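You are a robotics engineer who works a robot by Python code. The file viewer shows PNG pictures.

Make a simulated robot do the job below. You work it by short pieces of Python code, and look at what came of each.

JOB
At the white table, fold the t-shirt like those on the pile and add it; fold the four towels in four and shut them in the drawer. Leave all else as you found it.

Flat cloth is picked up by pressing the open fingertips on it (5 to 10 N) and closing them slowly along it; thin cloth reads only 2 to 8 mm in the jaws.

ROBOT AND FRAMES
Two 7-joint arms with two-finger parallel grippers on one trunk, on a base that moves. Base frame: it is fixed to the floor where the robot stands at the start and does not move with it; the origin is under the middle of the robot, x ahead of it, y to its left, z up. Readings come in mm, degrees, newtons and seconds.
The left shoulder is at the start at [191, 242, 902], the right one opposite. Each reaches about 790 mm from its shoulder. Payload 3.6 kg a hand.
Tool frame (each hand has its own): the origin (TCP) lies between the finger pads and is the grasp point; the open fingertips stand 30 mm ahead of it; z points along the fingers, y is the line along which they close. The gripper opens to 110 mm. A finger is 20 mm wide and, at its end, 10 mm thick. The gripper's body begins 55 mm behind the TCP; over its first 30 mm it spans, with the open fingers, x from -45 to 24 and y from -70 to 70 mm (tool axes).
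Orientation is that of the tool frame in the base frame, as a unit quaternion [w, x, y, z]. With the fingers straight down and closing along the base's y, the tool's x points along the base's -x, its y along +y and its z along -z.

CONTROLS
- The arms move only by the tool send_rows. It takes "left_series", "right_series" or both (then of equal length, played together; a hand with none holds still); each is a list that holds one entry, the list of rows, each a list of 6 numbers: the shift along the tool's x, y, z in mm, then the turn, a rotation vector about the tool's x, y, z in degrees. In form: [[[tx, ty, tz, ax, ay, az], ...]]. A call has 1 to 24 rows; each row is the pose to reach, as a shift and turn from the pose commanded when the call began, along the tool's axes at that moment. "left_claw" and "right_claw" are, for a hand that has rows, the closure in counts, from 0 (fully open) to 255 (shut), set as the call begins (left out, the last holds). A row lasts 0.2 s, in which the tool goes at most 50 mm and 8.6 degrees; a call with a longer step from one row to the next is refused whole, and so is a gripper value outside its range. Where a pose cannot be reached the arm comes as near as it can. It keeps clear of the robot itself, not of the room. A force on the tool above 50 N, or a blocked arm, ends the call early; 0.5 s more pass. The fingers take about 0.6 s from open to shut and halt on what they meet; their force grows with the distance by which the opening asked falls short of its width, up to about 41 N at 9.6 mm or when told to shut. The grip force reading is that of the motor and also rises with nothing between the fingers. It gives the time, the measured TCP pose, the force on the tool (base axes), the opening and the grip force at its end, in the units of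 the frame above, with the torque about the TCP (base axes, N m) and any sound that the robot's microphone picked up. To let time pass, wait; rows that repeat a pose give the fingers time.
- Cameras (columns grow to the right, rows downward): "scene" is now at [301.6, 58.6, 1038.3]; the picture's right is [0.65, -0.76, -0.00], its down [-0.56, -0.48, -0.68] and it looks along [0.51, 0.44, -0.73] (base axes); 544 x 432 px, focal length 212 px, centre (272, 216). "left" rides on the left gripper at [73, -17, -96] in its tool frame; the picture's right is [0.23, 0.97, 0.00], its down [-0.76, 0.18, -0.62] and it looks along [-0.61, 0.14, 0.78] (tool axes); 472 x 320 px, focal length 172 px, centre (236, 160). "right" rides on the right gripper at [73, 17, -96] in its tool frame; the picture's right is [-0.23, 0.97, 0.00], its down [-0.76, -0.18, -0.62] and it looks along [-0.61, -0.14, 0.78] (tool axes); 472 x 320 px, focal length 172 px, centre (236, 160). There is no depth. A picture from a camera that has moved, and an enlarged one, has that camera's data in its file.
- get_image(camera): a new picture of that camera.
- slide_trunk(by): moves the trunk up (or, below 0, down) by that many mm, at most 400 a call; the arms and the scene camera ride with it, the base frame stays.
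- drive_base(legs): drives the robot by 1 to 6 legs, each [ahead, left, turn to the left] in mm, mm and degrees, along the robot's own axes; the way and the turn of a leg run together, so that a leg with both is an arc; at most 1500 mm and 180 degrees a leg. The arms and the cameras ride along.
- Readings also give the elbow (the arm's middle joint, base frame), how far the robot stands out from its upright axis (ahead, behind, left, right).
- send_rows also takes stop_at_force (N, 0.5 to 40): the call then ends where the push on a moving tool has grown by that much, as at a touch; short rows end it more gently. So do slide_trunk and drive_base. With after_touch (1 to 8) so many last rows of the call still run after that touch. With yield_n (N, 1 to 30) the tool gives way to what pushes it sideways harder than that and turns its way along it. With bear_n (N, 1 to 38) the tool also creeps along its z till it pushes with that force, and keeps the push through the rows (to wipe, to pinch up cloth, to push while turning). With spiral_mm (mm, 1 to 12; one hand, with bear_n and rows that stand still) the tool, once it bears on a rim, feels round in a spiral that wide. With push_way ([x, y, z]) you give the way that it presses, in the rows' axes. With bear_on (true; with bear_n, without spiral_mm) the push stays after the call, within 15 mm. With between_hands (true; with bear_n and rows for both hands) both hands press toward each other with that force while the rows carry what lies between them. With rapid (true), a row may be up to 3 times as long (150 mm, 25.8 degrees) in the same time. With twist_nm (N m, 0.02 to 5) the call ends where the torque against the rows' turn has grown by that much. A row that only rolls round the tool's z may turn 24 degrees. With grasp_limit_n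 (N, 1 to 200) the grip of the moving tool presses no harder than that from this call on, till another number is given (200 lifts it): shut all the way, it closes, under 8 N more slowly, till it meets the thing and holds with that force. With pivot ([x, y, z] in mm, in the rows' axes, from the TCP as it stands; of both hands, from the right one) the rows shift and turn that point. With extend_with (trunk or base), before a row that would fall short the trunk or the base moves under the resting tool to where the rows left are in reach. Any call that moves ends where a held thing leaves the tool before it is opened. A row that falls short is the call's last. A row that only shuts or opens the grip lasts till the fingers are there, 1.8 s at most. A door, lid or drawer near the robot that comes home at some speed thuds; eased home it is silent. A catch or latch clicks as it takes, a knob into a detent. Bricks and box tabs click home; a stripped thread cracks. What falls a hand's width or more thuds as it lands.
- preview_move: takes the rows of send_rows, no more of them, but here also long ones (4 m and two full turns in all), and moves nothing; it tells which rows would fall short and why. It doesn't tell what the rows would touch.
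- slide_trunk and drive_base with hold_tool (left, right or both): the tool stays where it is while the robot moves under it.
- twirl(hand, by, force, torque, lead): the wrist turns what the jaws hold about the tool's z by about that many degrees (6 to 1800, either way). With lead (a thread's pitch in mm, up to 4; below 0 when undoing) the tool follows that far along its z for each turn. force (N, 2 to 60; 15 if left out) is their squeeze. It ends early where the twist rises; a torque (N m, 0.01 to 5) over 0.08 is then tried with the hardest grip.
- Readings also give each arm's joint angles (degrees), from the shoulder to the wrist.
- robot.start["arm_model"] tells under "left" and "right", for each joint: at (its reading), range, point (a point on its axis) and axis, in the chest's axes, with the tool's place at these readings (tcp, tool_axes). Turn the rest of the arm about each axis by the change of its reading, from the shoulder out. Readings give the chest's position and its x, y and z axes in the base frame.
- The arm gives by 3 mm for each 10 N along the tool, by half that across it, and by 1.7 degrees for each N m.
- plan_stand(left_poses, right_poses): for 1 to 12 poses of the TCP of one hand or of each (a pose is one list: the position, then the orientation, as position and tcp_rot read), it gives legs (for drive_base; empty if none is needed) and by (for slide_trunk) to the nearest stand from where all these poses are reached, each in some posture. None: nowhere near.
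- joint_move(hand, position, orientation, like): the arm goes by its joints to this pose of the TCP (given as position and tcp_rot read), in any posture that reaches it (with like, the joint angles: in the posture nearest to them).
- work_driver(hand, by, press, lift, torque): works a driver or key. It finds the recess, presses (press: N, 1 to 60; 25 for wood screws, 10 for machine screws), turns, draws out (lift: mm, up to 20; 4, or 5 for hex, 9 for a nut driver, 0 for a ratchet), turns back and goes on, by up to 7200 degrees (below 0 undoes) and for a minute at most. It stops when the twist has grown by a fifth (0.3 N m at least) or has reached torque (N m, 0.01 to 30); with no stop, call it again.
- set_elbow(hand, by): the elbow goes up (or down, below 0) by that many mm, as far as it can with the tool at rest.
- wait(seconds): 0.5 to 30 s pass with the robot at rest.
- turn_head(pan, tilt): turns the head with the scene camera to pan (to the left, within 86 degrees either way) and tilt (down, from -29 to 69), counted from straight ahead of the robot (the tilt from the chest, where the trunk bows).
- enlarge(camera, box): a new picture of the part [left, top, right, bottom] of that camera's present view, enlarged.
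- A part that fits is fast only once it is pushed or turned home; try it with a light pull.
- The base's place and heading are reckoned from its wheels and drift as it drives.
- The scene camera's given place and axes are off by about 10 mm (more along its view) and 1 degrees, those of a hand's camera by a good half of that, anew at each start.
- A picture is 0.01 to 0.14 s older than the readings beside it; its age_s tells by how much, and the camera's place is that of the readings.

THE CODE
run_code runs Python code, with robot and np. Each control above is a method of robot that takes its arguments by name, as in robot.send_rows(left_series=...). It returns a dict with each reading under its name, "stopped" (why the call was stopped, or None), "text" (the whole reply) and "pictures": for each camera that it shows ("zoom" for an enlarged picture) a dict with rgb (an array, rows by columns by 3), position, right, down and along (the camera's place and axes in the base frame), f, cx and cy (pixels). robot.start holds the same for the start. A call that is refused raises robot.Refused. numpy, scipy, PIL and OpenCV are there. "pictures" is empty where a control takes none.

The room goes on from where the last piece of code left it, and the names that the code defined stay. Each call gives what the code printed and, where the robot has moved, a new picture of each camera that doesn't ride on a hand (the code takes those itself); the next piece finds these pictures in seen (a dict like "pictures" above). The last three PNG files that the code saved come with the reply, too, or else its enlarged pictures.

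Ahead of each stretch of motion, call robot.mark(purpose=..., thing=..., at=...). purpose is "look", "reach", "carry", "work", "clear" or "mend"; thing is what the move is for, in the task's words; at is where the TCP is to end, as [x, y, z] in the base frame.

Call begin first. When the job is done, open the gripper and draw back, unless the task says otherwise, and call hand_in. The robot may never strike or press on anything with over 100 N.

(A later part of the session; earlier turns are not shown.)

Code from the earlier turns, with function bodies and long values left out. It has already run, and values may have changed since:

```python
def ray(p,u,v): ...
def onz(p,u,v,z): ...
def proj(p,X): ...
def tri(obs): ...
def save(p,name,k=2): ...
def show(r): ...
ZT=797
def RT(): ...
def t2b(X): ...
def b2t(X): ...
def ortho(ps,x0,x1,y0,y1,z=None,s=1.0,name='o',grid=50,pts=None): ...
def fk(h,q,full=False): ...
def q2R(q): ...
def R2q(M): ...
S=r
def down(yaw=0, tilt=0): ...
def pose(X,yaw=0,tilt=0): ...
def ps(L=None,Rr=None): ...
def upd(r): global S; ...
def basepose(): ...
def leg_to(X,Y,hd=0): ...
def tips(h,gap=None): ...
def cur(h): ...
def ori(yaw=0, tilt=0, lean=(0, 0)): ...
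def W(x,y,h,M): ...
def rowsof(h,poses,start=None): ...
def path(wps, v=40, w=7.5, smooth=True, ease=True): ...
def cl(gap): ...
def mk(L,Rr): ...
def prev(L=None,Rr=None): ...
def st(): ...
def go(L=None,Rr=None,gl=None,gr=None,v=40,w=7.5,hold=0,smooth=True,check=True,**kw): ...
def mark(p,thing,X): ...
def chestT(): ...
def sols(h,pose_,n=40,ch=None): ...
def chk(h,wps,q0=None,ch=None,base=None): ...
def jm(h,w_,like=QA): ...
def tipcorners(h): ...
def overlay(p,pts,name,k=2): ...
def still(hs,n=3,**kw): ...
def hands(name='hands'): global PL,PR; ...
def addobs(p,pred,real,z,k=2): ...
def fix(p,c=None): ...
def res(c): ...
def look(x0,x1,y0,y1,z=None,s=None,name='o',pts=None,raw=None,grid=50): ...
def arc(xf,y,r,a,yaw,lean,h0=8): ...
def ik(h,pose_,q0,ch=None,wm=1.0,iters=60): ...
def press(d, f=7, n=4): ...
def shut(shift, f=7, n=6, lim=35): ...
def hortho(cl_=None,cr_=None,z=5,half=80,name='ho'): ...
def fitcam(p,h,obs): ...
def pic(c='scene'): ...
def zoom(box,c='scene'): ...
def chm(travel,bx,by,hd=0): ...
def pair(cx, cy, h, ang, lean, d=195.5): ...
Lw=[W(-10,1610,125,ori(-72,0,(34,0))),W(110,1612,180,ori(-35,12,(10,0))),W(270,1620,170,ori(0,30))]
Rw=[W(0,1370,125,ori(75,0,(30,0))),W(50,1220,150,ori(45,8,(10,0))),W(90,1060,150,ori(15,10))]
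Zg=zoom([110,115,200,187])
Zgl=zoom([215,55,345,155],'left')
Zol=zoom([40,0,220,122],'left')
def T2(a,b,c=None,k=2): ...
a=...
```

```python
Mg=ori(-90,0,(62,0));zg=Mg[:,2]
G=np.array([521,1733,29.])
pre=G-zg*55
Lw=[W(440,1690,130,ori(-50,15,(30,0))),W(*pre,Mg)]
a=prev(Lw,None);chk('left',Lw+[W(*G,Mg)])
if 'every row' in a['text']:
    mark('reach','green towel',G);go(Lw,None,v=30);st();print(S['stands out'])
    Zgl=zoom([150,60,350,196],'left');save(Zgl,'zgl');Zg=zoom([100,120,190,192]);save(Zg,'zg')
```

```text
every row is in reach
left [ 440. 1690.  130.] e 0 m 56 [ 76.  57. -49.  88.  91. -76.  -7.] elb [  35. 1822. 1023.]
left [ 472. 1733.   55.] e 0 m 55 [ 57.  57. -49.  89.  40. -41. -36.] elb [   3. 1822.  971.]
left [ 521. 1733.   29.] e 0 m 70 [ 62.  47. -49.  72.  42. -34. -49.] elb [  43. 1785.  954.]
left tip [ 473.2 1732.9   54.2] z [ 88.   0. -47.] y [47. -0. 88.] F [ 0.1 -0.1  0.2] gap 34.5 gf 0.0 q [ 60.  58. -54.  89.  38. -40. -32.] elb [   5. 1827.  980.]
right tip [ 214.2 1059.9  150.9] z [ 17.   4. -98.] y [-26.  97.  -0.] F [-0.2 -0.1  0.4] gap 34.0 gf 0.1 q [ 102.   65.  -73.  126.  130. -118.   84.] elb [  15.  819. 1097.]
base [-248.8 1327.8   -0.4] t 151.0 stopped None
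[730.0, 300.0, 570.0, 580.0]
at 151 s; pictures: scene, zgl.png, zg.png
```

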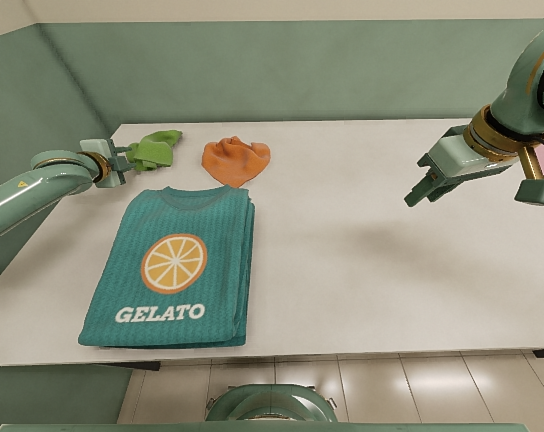

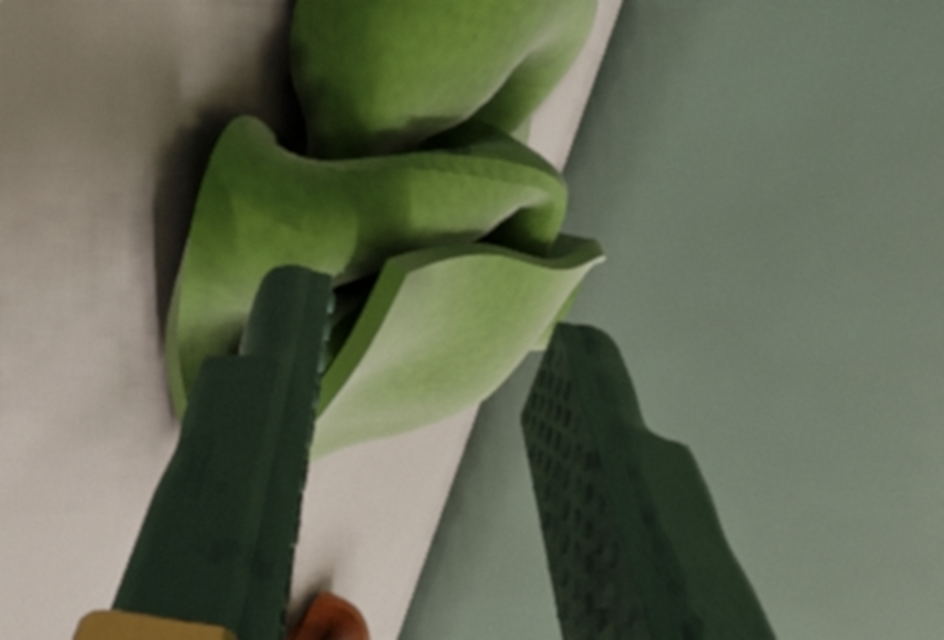

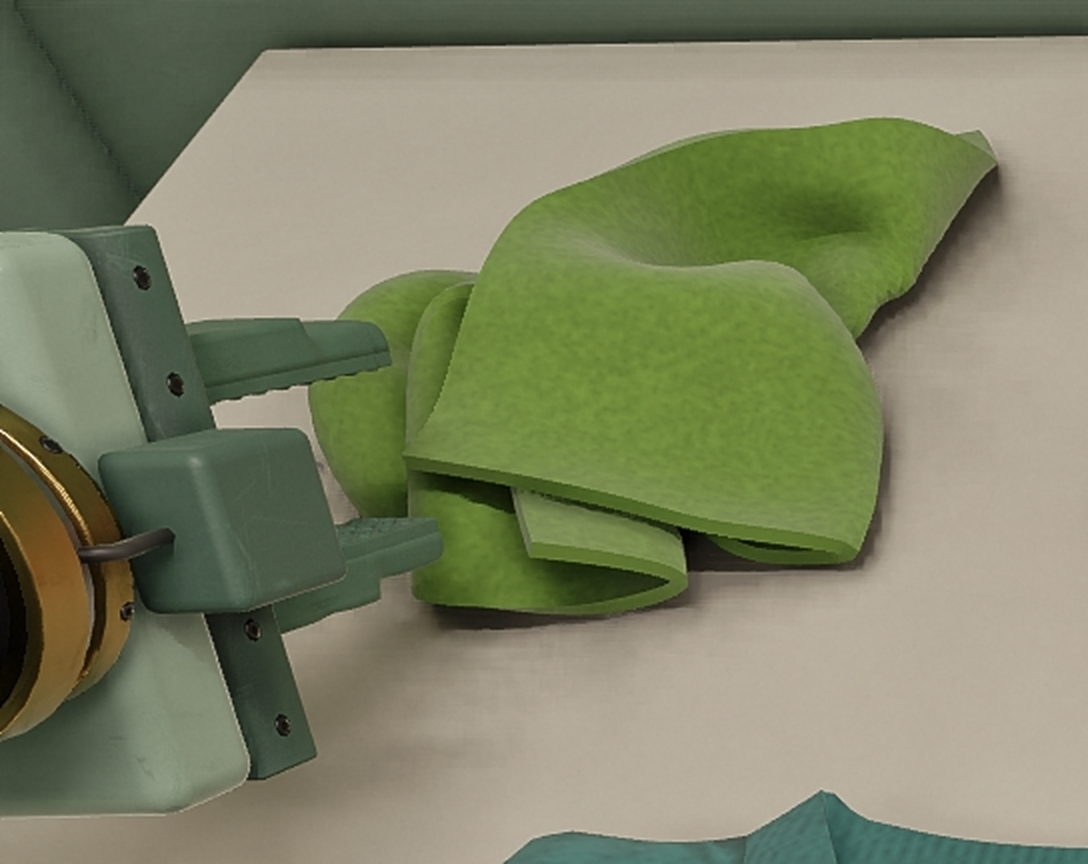

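```python
print(T2((Zg,402,455),(Zgl,406,271)));print(T2((Zg,413,595),(Zgl,240,118)))
for v in [(340,160),(400,160),(470,160),(440,200),(350,250)]:
    # lower layer's left ridge, taken at Y~1750
    d=ray(Zgl,v[0]/2,v[1]/2)@RT();o=b2t(Zgl['position']);print(v,o+d*(1750-o[1])/d[1]-[0,0,ZT])
def padpts(G,M,g):
    return {(s,x):t2b(np.array(G)+[0,0,ZT]+M@np.array([x,s*g/2,0])) for s in(1,-1) for x in(-10,10)}
overlay(Zgl,padpts(G,Mg,34),'zgl');overlay(Zg,padpts(G,Mg,34),'zg')
```

```text
(array([ 484.2, 1739.6,   42.2]), array([0.2, 0.2]))
(array([ 479.1, 1754.2,    5.6]), array([2.9, 2.9]))
(340, 160) [ 492.9 1750.    21.5]
(400, 160) [ 505.  1750.    27.5]
(470, 160) [ 520.7 1750.    35.5]
(440, 200) [ 493.6 1750.    41.7]
(350, 250) [ 461.4 1750.    42.6]
at 151 s; pictures: zgl.png, zg.png
```

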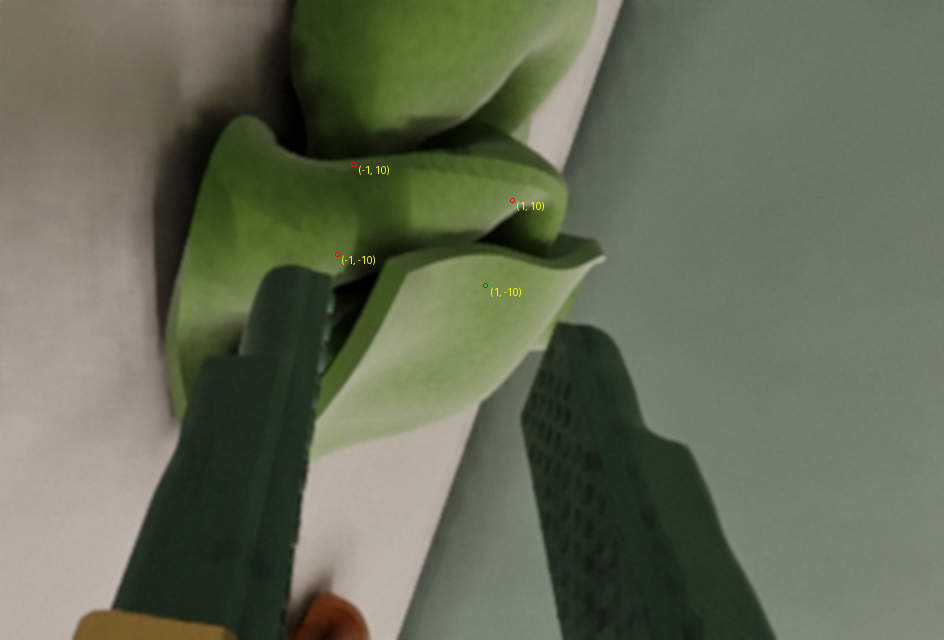

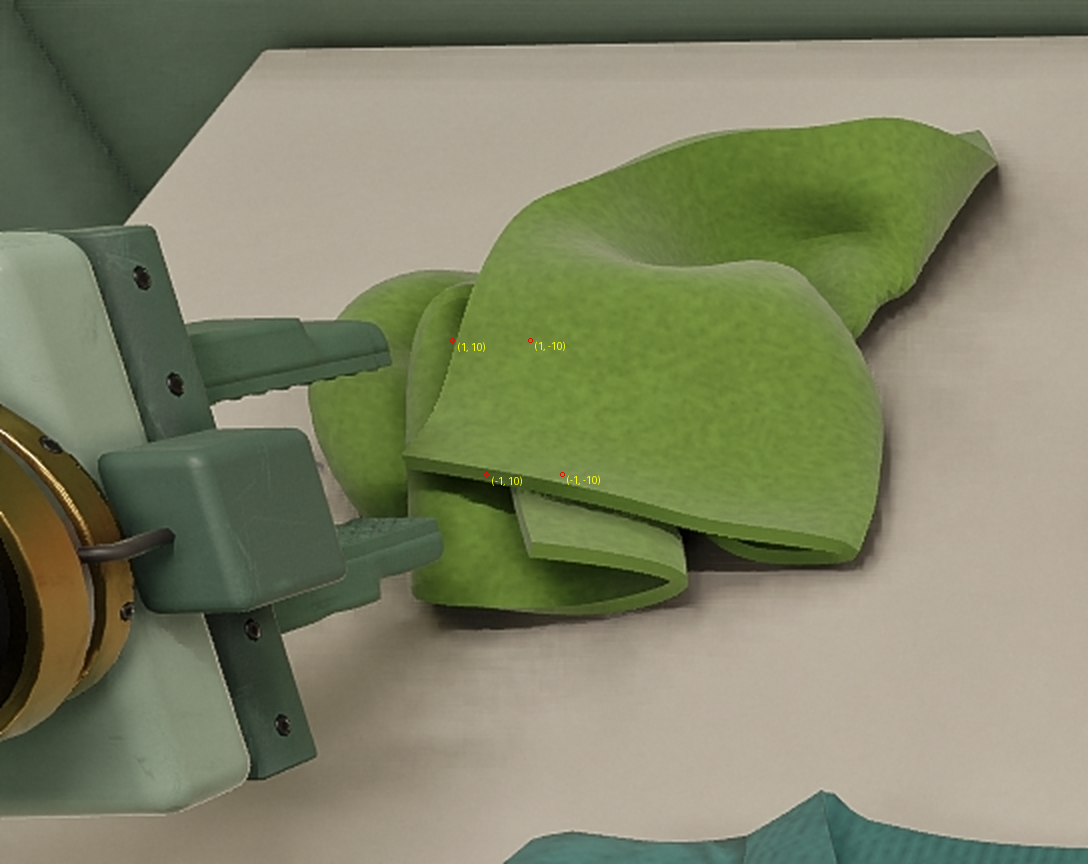

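```python
Mg=ori(-90,0,(67,0))
mark('reach','green towel',[507,1730,38])
go([W(482,1730,46,Mg),W(507,1730,38,Mg)],None,v=12);st()
save(zoom([150,60,350,196],'left'),'zgl0')
r=still(['left'],5,left_claw=255,grasp_limit_n=35);st()
save(zoom([150,60,350,196],'left'),'zgl');save(zoom([100,120,190,192]),'zg')
```

```text
left tip [ 506.1 1729.7   37.6] z [ 92.  -0. -40.] y [40.  0. 92.] F [-0.3 -0.   0.2] gap 34.5 gf 0.1 q [ 60.  51. -53.  79.  28. -31. -33.] elb [  26. 1802.  959.]
right tip [ 214.2 1060.   150.9] z [ 17.   4. -98.] y [-26.  97.  -0.] F [-0.1 -0.2  0.4] gap 34.0 gf 0.1 q [ 102.   65.  -73.  126.  130. -118.   84.] elb [  15.  819. 1097.]
base [-248.8 1327.8   -0.4] t 152.3 stopped None
left tip [ 506.5 1730.    37.5] z [ 92.  -0. -39.] y [39.  0. 92.] F [-0.2  0.1  0.5] gap 2.8 gf 40.6 q [ 59.  51. -53.  79.  28. -30. -33.] elb [  26. 1802.  958.]
right tip [ 214.2 1060.   150.8] z [ 17.   4. -98.] y [-26.  97.  -0.] F [-0.1 -0.2  0.4] gap 34.0 gf 0.1 q [ 102.   65.  -73.  126.  130. -118.   84.] elb [  15.  819. 1097.]
base [-248.8 1327.8   -0.4] t 154.5 stopped None
at 155 s; pictures: scene, zgl0.png, zgl.png, zg.png
```

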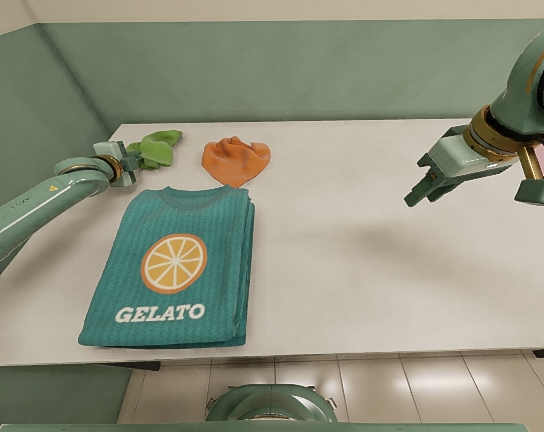

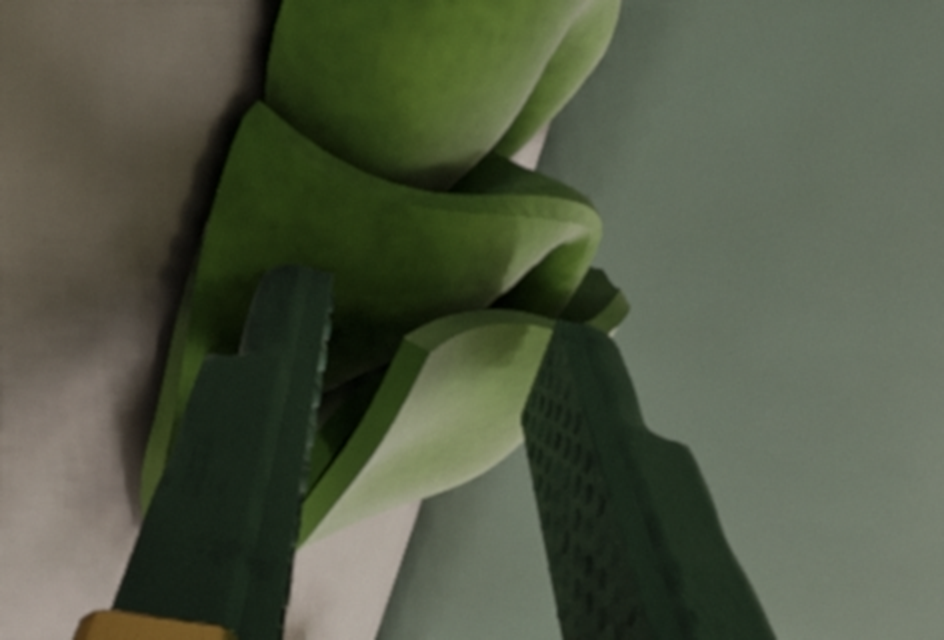

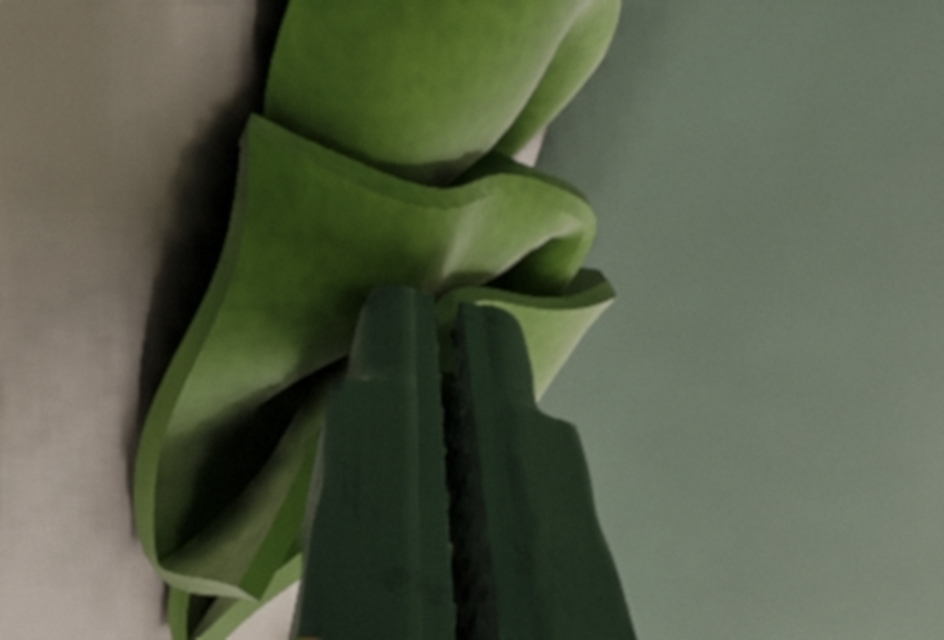

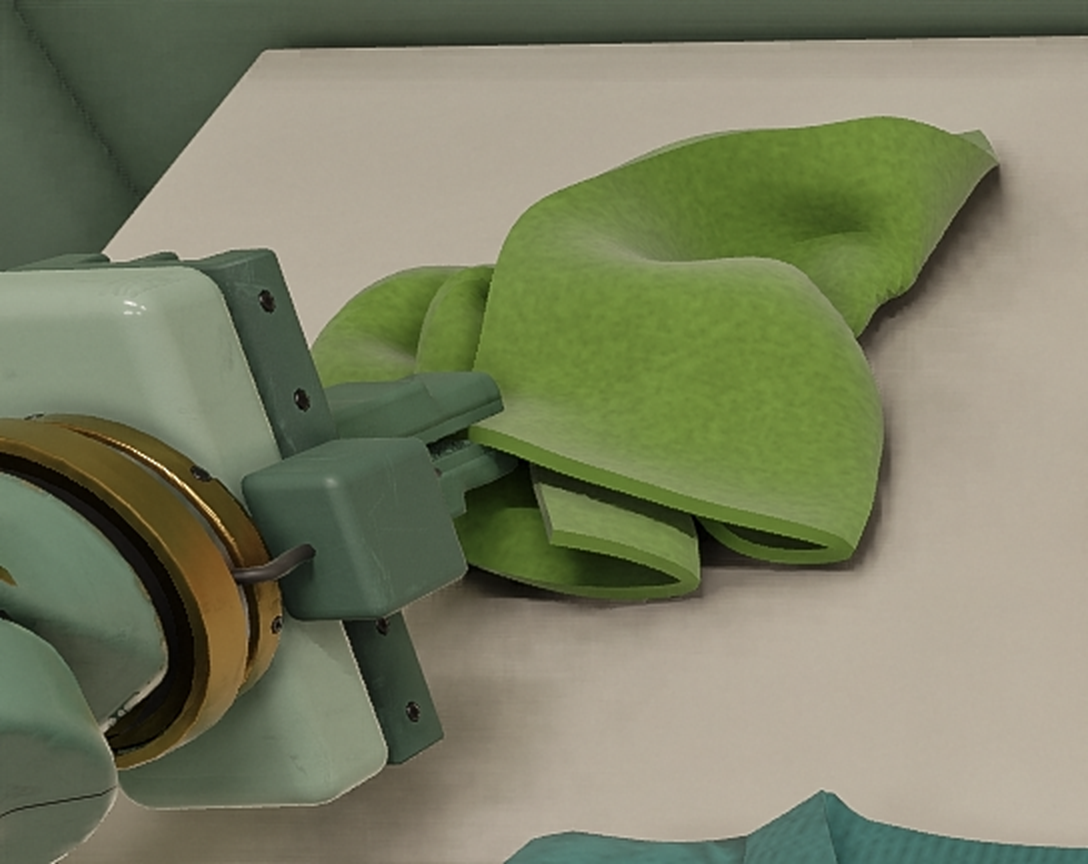

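```python
Lw=[W(512,1722,100,ori(-90,0,(62,0))),W(520,1690,260,ori(-90,0,(55,0))),W(500,1660,420,ori(-90,0,(52,0))),W(450,1600,490,ori(-90,0,(50,0)))]
a=prev(Lw,None);chk('left',Lw)
if 'every row' in a['text']:
    mark('carry','green towel',[450,1600,490]);go(Lw,None,v=32);st();print(S['stands out'])
    save(pic(),'scene');hands()
```

```text
every row is in reach
left [ 512. 1722.  100.] e 0 m 62 [ 67.  52. -50.  82.  48. -46. -43.] elb [  41. 1803.  983.]
left [ 520. 1690.  260.] e 0 m 66 [ 88.  44. -45.  78.  71. -82. -44.] elb [  97. 1772. 1048.]
left [ 500. 1660.  420.] e 0 m 57 [ 113.   34.  -50.   64.   86. -103.  -39.] elb [ 124. 1730. 1158.]
left [ 450. 1600.  490.] e 0 m 43 [ 127.   30.  -59.   65.  100. -115.  -25.] elb [ 114. 1708. 1218.]
left tip [ 449.8 1597.9  490.1] z [ 77.   0. -64.] y [64.  0. 77.] F [-0.1  0.1 -0.2] gap 2.5 gf 41.1 q [ 127.   30.  -58.   65.  100. -116.  -24.] elb [ 116. 1706. 1217.]
right tip [ 214.3 1060.   150.8] z [ 17.   4. -98.] y [-26.  97.  -0.] F [ 0.  -0.2  0.2] gap 34.0 gf 0.0 q [ 102.   65.  -73.  126.  130. -118.   85.] elb [  15.  819. 1097.]
base [-248.8 1327.8   -0.4] t 158.3 stopped None
[700.0, 300.0, 450.0, 580.0]
at 159 s; pictures: scene, scene.png, hands.png
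```

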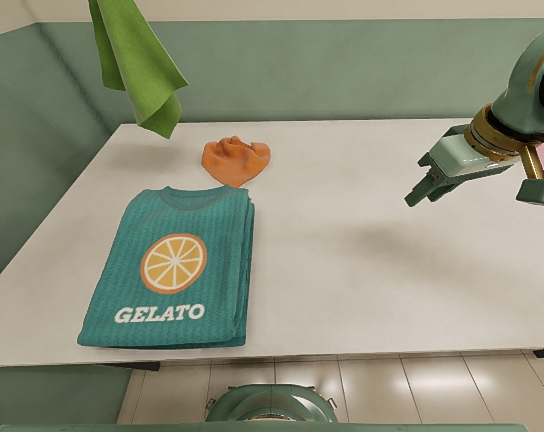

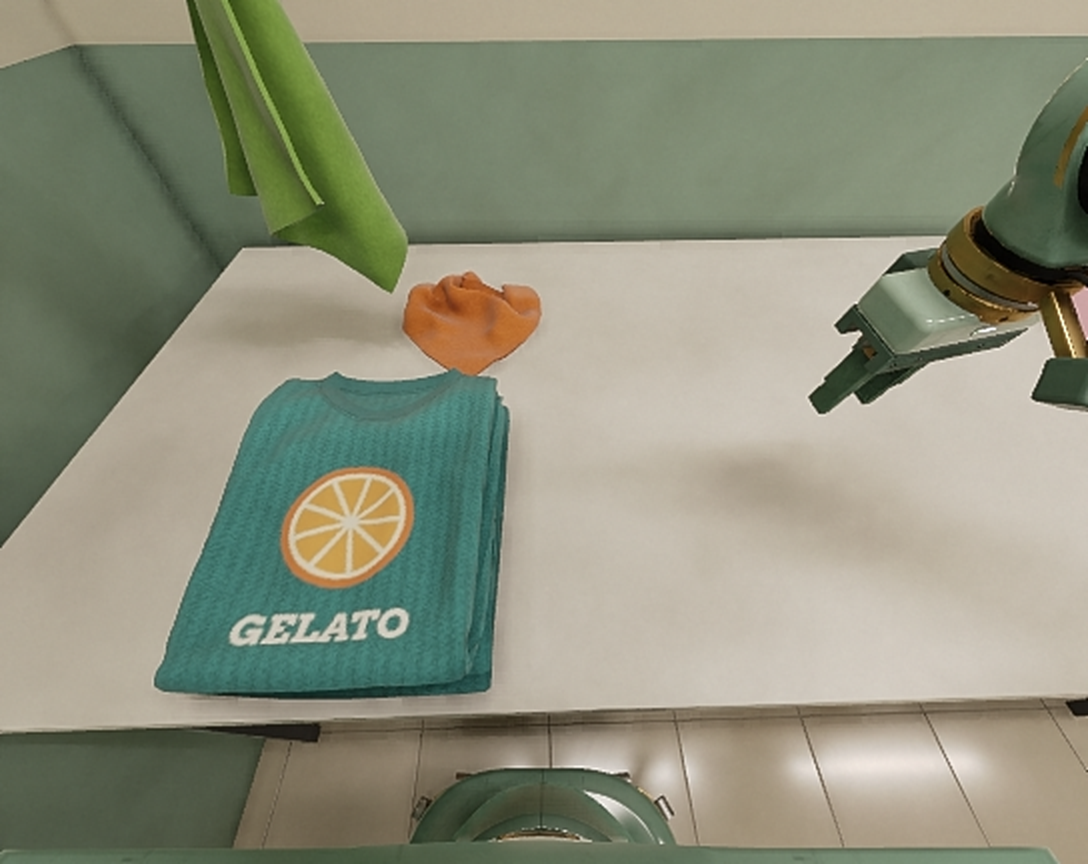

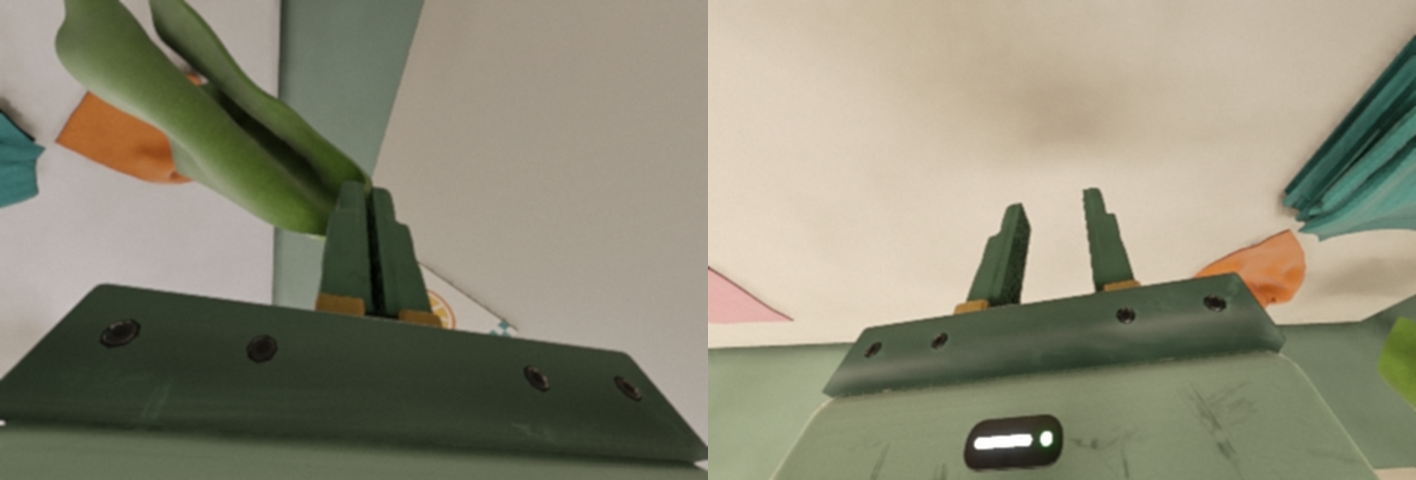

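```python
mark('carry','green towel',[250,1030,440])
r=upd(robot.drive_base(legs=[leg_to(-330,900)]))
r=upd(robot.slide_trunk(by=120,hold_tool='both'));st()
Lw=[W(260,1020,440,ori(-90,0,(35,0)))];Rw=[W(150,700,190,ori(60,40))]
a=prev(Lw,Rw)
if 'every row' in a['text']:
    go(Lw,Rw,v=22,gr=40);st()
    save(pic(),'scene');hands()
```

```text
left tip [ 365.1 1170.2  489.2] z [ 77.   1. -64.] y [64.  1. 77.] F [-0.4 -0.1 -0.3] gap 2.5 gf 40.7 q [ 105.   36.  -61.   76.   89. -100.  -26.] elb [  -5. 1301. 1267.]
right tip [136.6 628.8 150. ] z [ 17.   4. -98.] y [-27.  96.  -1.] F [-0.3 -0.4  0.3] gap 34.0 gf 0.1 q [  78.   61.  -77.  117.  104. -100.   71.] elb [ -88.  397. 1164.]
base [-328.3  891.4    0.7] t 164.6 stopped None
every row is in reach
left tip [ 260.3 1019.7  440.8] z [ 58.   0. -82.] y [82.  1. 58.] F [-0.2  0.  -0.4] gap 2.5 gf 40.7 q [ 112.   27.  -74.   91.  113. -120.   11.] elb [  11. 1255. 1301.]
right tip [150.4 699.8 191.3] z [ 32.  56. -76.] y [-86.  50.   0.] F [-0.6 -0.2  0.1] gap 40.0 gf 0.1 q [ 64.  68. -63. 120. 103. -62.   4.] elb [-130.  376. 1149.]
base [-328.4  891.5    0.7] t 167.0 stopped None
at 168 s; pictures: scene, scene.png, hands.png
```

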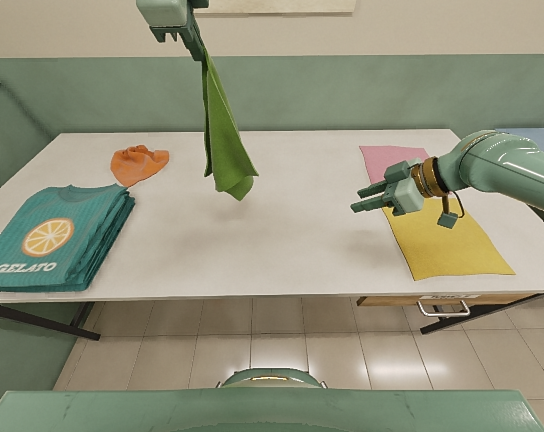

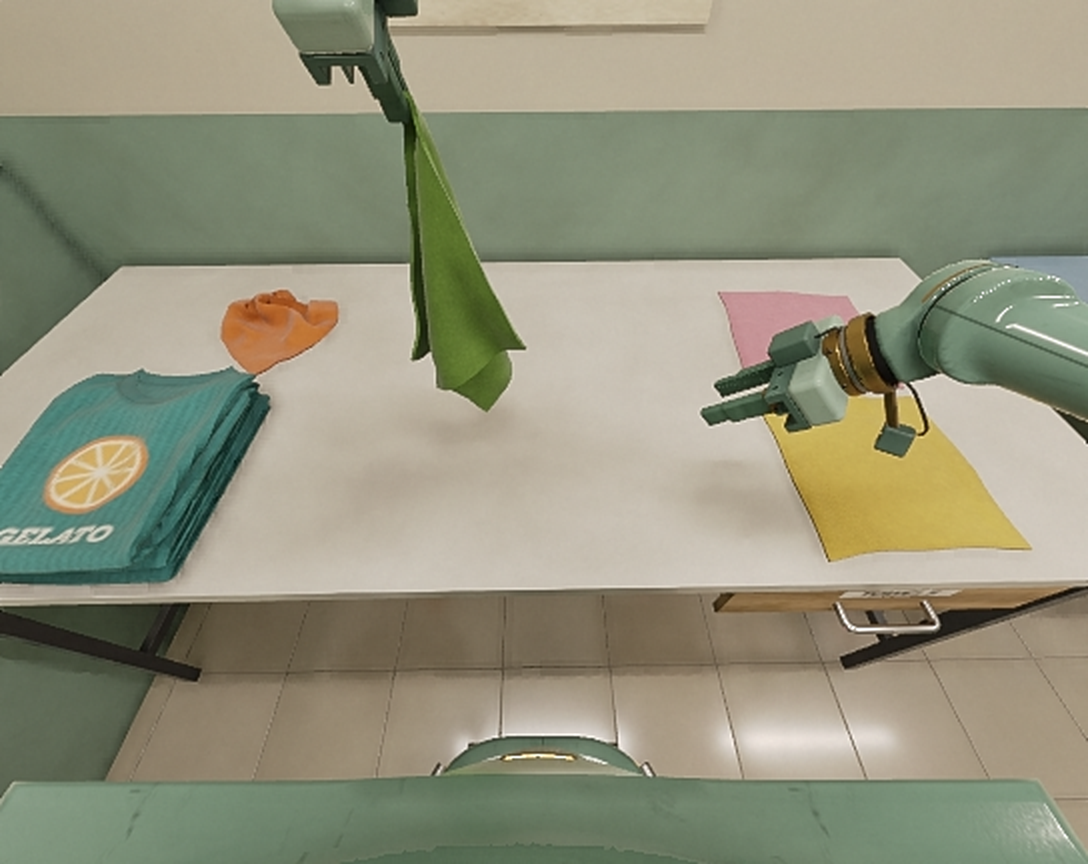

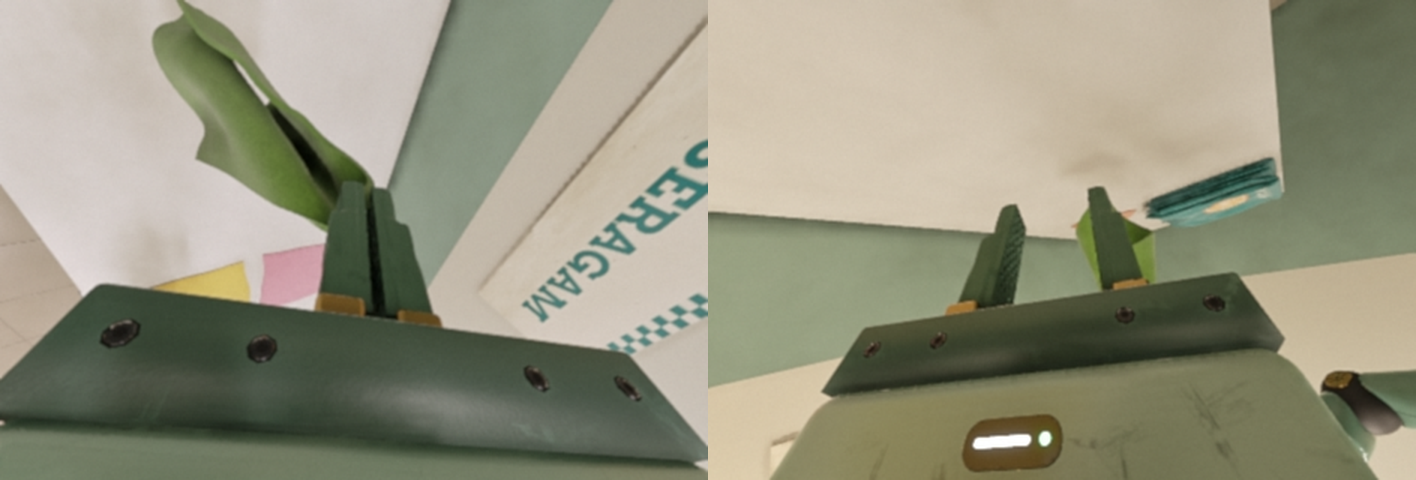

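```python
r=upd(robot.wait(seconds=2))
Zg=zoom([170,100,300,204]);save(Zg,'zg');Zgl=zoom([80,0,270,160],'left');save(Zgl,'zgl');Zgr=zoom([210,100,340,200],'right');save(Zgr,'zgr')
```

```text
at 173 s; pictures: scene, zg.png, zgl.png, zgr.png
```

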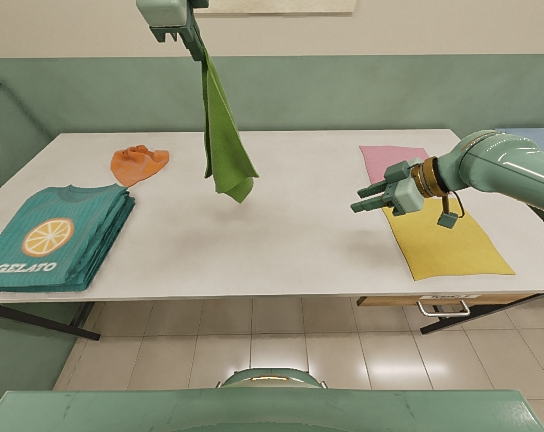

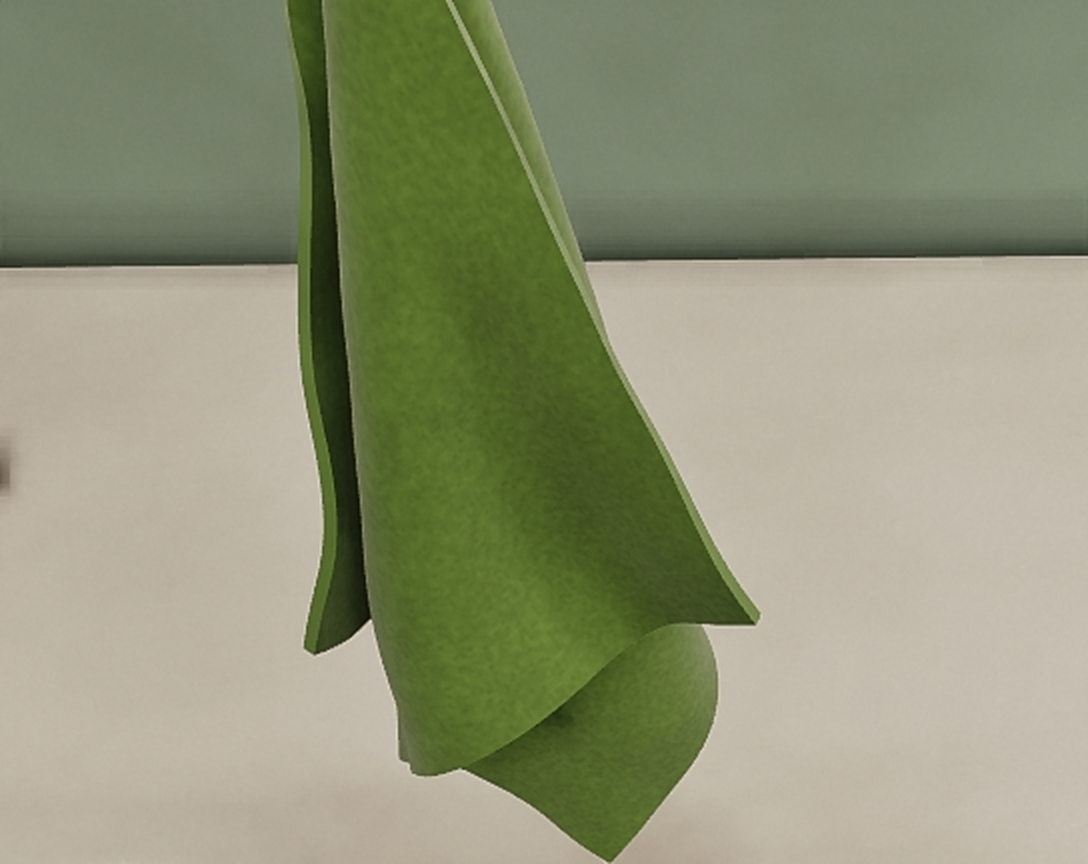

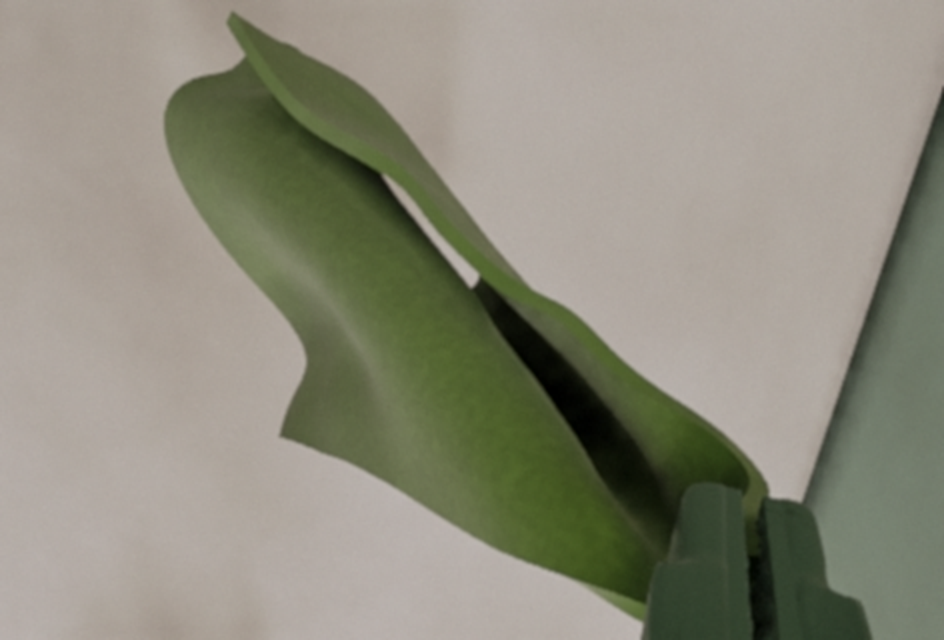

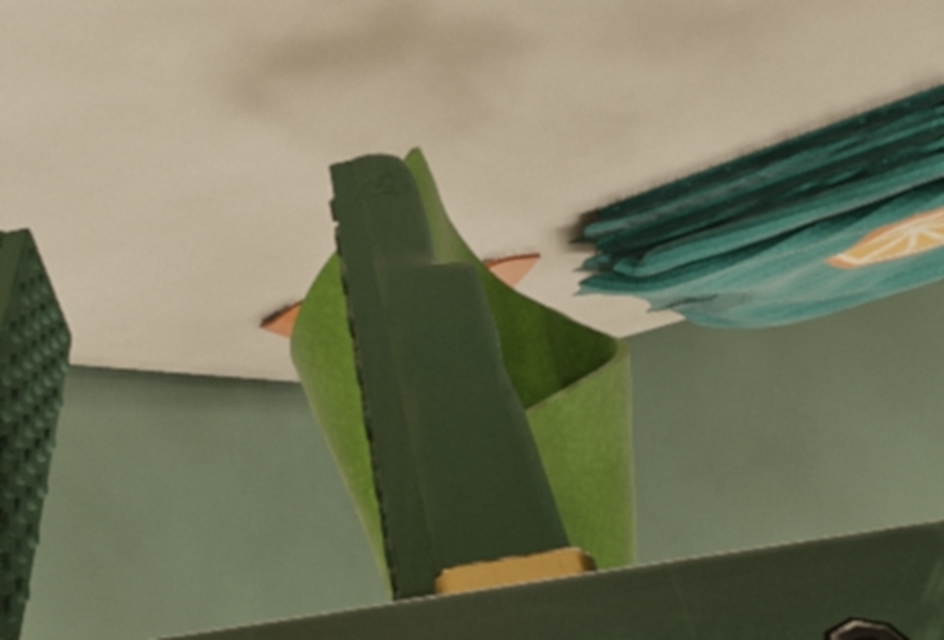

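```python
def TP(a,p2,poly,k=2):
    poly=np.array(poly,float);best=None
    for i in range(len(poly)-1):
        for t in np.linspace(0,1,40):
            q=poly[i]*(1-t)+poly[i+1]*t;X,e=T2(a,(p2,*q),k=k)
            if best is None or e[0]<best[1][0]:best=(X,e,q)
    return best
B=T2((Zg,757,620),(Zgl,281,436));print(B)
up=[(281,436),(350,462),(420,502),(490,545),(570,578),(645,600)];lo=[(281,436),(292,400),(305,365),(295,325),(250,275),(200,205),(168,130)]
for a in[(715,555),(680,480),(610,350),(530,170)]: print('up',TP((Zg,*a),Zgl,up))
for a in[(710,624),(665,628),(620,655),(560,705)]: print('lo',TP((Zg,*a),Zgl,lo))
print('D',T2((Zg,312,650),(Zgl,232,15)));print('C',T2((Zg,610,860),(Zgr,415,150)))
```

```text
(array([218.4, 927.2, 207.4]), array([4.7, 4.7]))
up (array([226.4, 935.2, 228.6]), array([0., 0.]), array([319.9, 450.7]))
up (array([229.4, 943.6, 252.6]), array([0.1, 0.1]), array([341.2, 458.7]))
up (array([229.5, 959. , 293.2]), array([0.1, 0.1]), array([367.9, 472.3]))
up (array([232.7, 973.6, 340.1]), array([0., 0.]), array([421.8, 503.1]))
lo (array([217. , 937.2, 210.7]), array([0., 0.]), array([283.5, 427.7]))
lo (array([226.1, 951.9, 201. ]), array([0., 0.]), array([298.3, 382.9]))
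lo (array([230.3, 967.4, 186.2]), array([0., 0.]), array([296.8, 332.2]))
lo (array([217.9, 985.8, 176.7]), array([0., 0.]), array([250., 275.]))
D (array([ 224.9, 1064.2,  190.4]), array([3.7, 3.7]))
C (array([254.5, 985.8,  62.3]), array([0.3, 0.3]))
at 173 s; pictures: none, as the robot has not moved
```

```python
Mb=ori(73,70);Gb=np.array([226,952,210.])
Rw=[W(185,810,235,ori(70,58)),W(*(Gb-Mb[:,2]*65),Mb)]
a=prev(None,Rw+[W(*Gb,Mb)]);chk('right',Rw+[W(*Gb,Mb)])
if 'every row' in a['text']:
    mark('reach','green towel',Gb);go(None,Rw,gr=36);st()
    Zg=zoom([200,120,330,224]);overlay(Zg,padpts(Gb,Mb,0),'zg');Zgr=zoom([140,60,340,196],'right');overlay(Zgr,padpts(Gb,Mb,0),'zgr')
```

```text
every row is in reach
right [185. 810. 235.] e 0 m 33 [ 54.  48. -47. 111. 105. -61.  -8.] elb [ -79.  438. 1077.]
right [208. 894. 232.] e 0 m 43 [ 50.  32. -45. 101. 101. -54. -20.] elb [ -57.  506. 1027.]
right [226. 952. 210.] e 0 m 45 [ 52.  22. -48.  92.  95. -52. -21.] elb [ -37.  559. 1017.]
left tip [ 260.4 1019.8  441.1] z [ 58.   0. -82.] y [82.  1. 58.] F [-0.3  0.2 -0.3] gap 2.5 gf 41.4 q [ 112.   27.  -74.   91.  113. -120.   11.] elb [  11. 1255. 1301.]
right tip [206.5 894.5 231.8] z [ 27.  90. -35.] y [-96.  29.  -0.] F [-0.4 -0.3 -0.3] gap 36.1 gf 0.2 q [ 58.  38. -58. 102. 105. -43. -23.] elb [ -45.  484. 1063.]
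base [-328.4  891.5    0.7] t 174.9 stopped None
at 175 s; pictures: scene, zg.png, zgr.png
```

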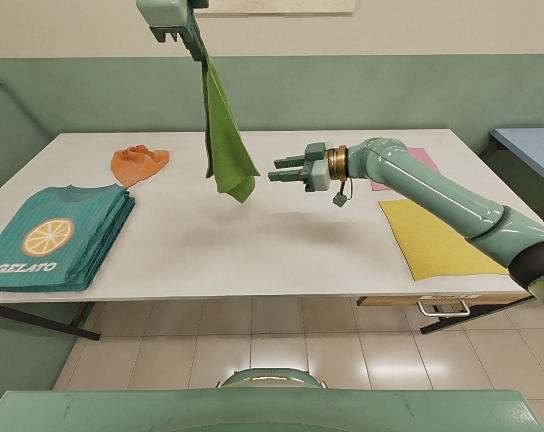

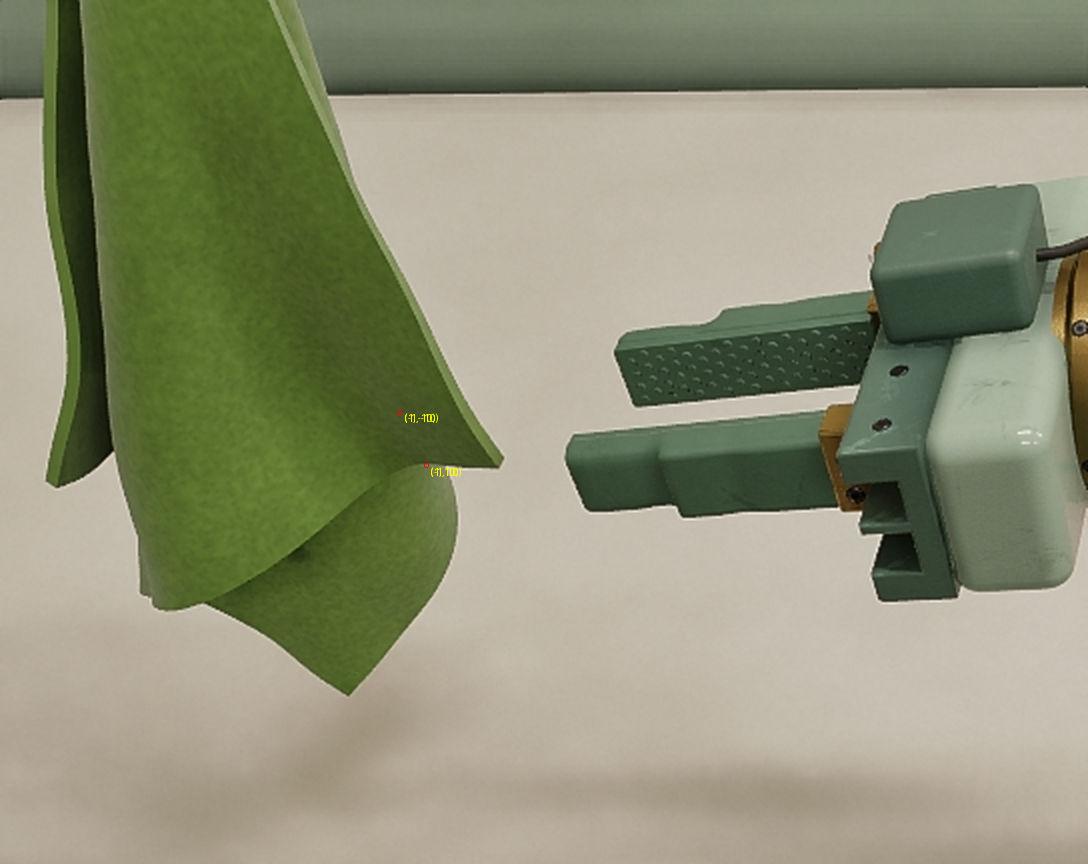

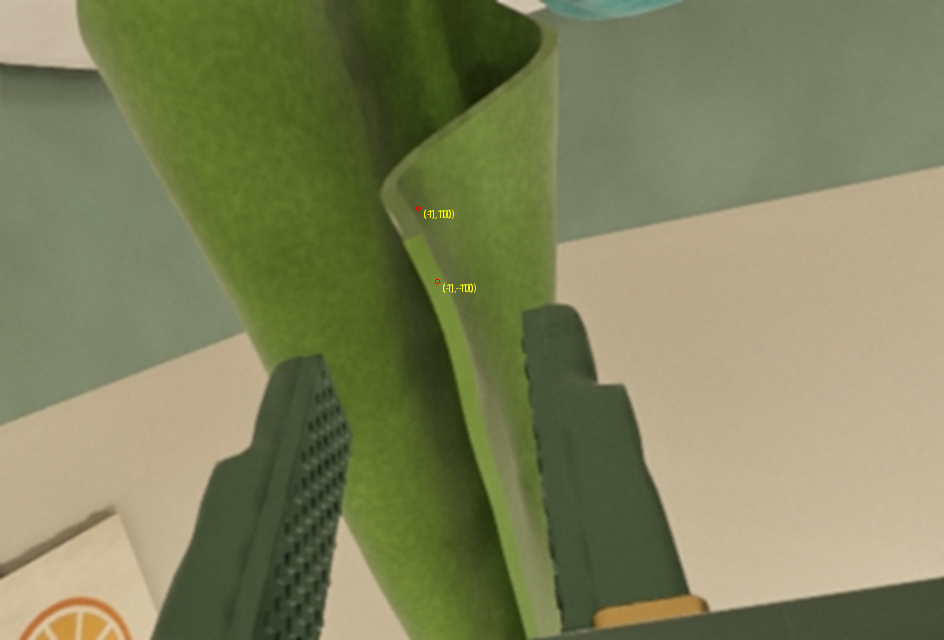

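```python
B,e=T2((Zg,501,463),(Zgr,413,238));print(B,e)
Gb=B+Mb[:,2]*24-Mb[:,0]*12;print(Gb)
if np.linalg.norm(Gb-[226,952,210])<18:
    go(None,W(*Gb,Mb),v=18)
    save(zoom([140,60,340,196],'right'),'zgr')
    r=still(['right'],5,right_claw=255,grasp_limit_n=35);st()
    save(zoom([200,120,330,224]),'zg')
```

```text
[218.4 925.8 207.1] [0.5 0.5]
[226.2 951.3 210.2]
left tip [ 260.6 1020.   440.9] z [ 58.   0. -82.] y [82.  1. 58.] F [-0.2 -0.  -0.4] gap 2.5 gf 40.9 q [ 112.   27.  -74.   91.  113. -120.   11.] elb [  11. 1255. 1301.]
right tip [226.5 950.9 210.1] z [ 28.  90. -34.] y [-96.  29.   0.] F [-0.6 -0.5  0.1] gap 2.8 gf 39.1 q [ 59.  27. -60.  92.  99. -41. -23.] elb [ -23.  535. 1049.]
base [-328.3  891.4    0.7] t 178.5 stopped None
at 179 s; pictures: scene, zgr.png, zg.png
```

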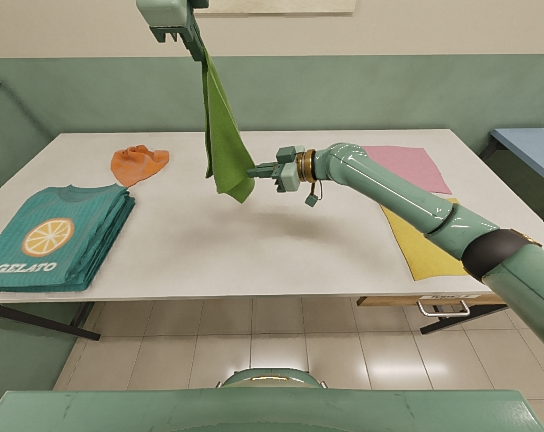

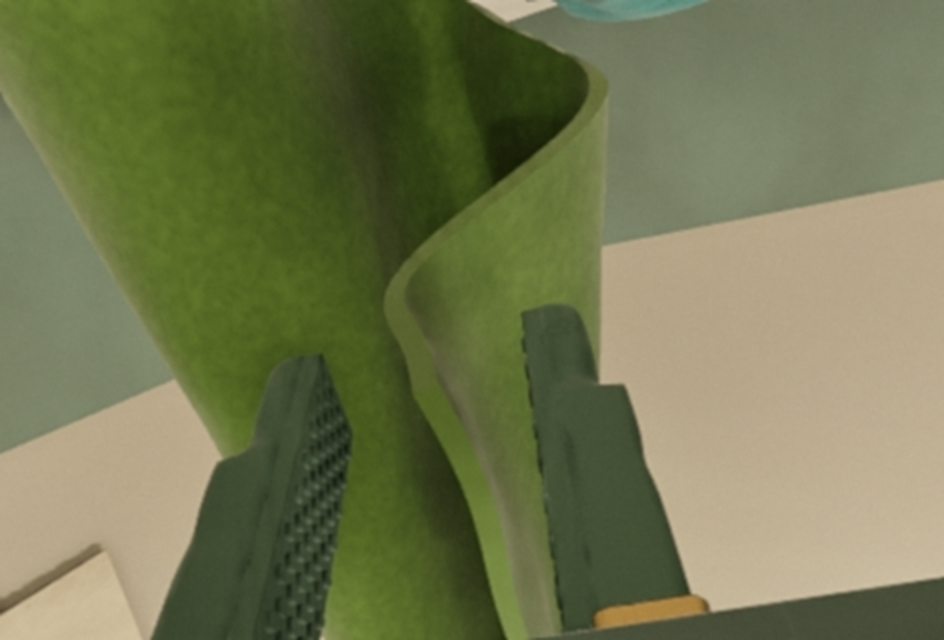

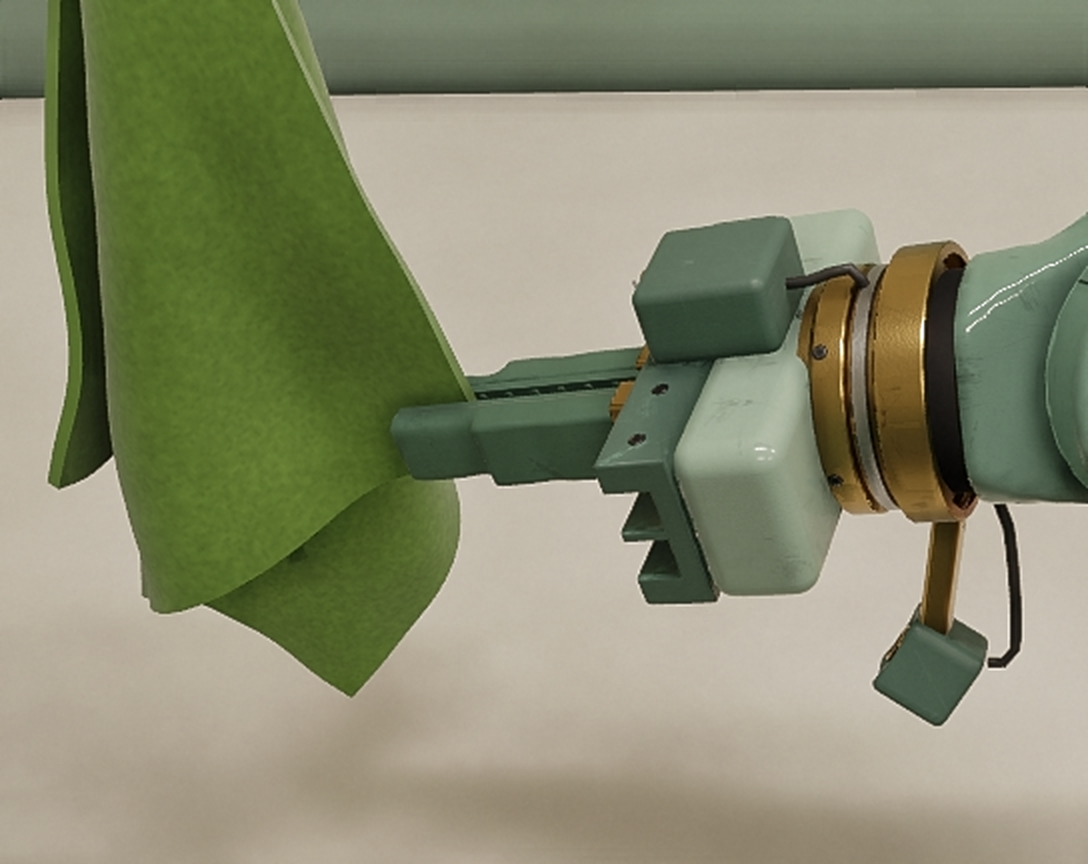

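```python
def pr2(c,d,u): 
    u=np.array(u,float);u/=np.linalg.norm(u);c=np.array(c,float);return c+u*d/2,c-u*d/2
a1,b1=pr2([200,920,335],247,[0.08,0.65,0.75]);a2,b2=pr2([150,860,325],253,[0.02,0.93,0.35]);a3,b3=pr2([105,810,310],258,[0,1,0.04])
Lw=[W(*a1,ori(-90,0,(22,0))),W(*a2,ori(-90,0,(10,0))),W(*a3,ori(-90))]
Rw=[W(*b1,ori(80,48)),W(*b2,ori(86,22)),W(*b3,ori(90))]
a=prev(Lw,Rw)
if 'every row' in a['text']:
    mark('work','green towel',a3);go(Lw,Rw,v=24,w=6,hold=2);st()
    save(pic(),'scene');hands()
```

```text
every row is in reach
left tip [104.3 939.4 314.5] z [  -1.    1. -100.] y [100.  -0.  -1.] F [-0.1  0.3 -0.4] gap 2.5 gf 40.7 q [ 112.   19.  -87.   98.  146. -119.   30.] elb [  27. 1215. 1294.]
right tip [105.  680.4 304.1] z [  -0.   -0. -100.] y [-100.   -0.    0.] F [-0.1  0.1 -0.2] gap 2.8 gf 38.8 q [ 110.   50.  -87.  112.  146. -123.   18.] elb [ -41.  437. 1269.]
base [-328.3  891.4    0.7] t 182.0 stopped None
at 183 s; pictures: scene, scene.png, hands.png
```

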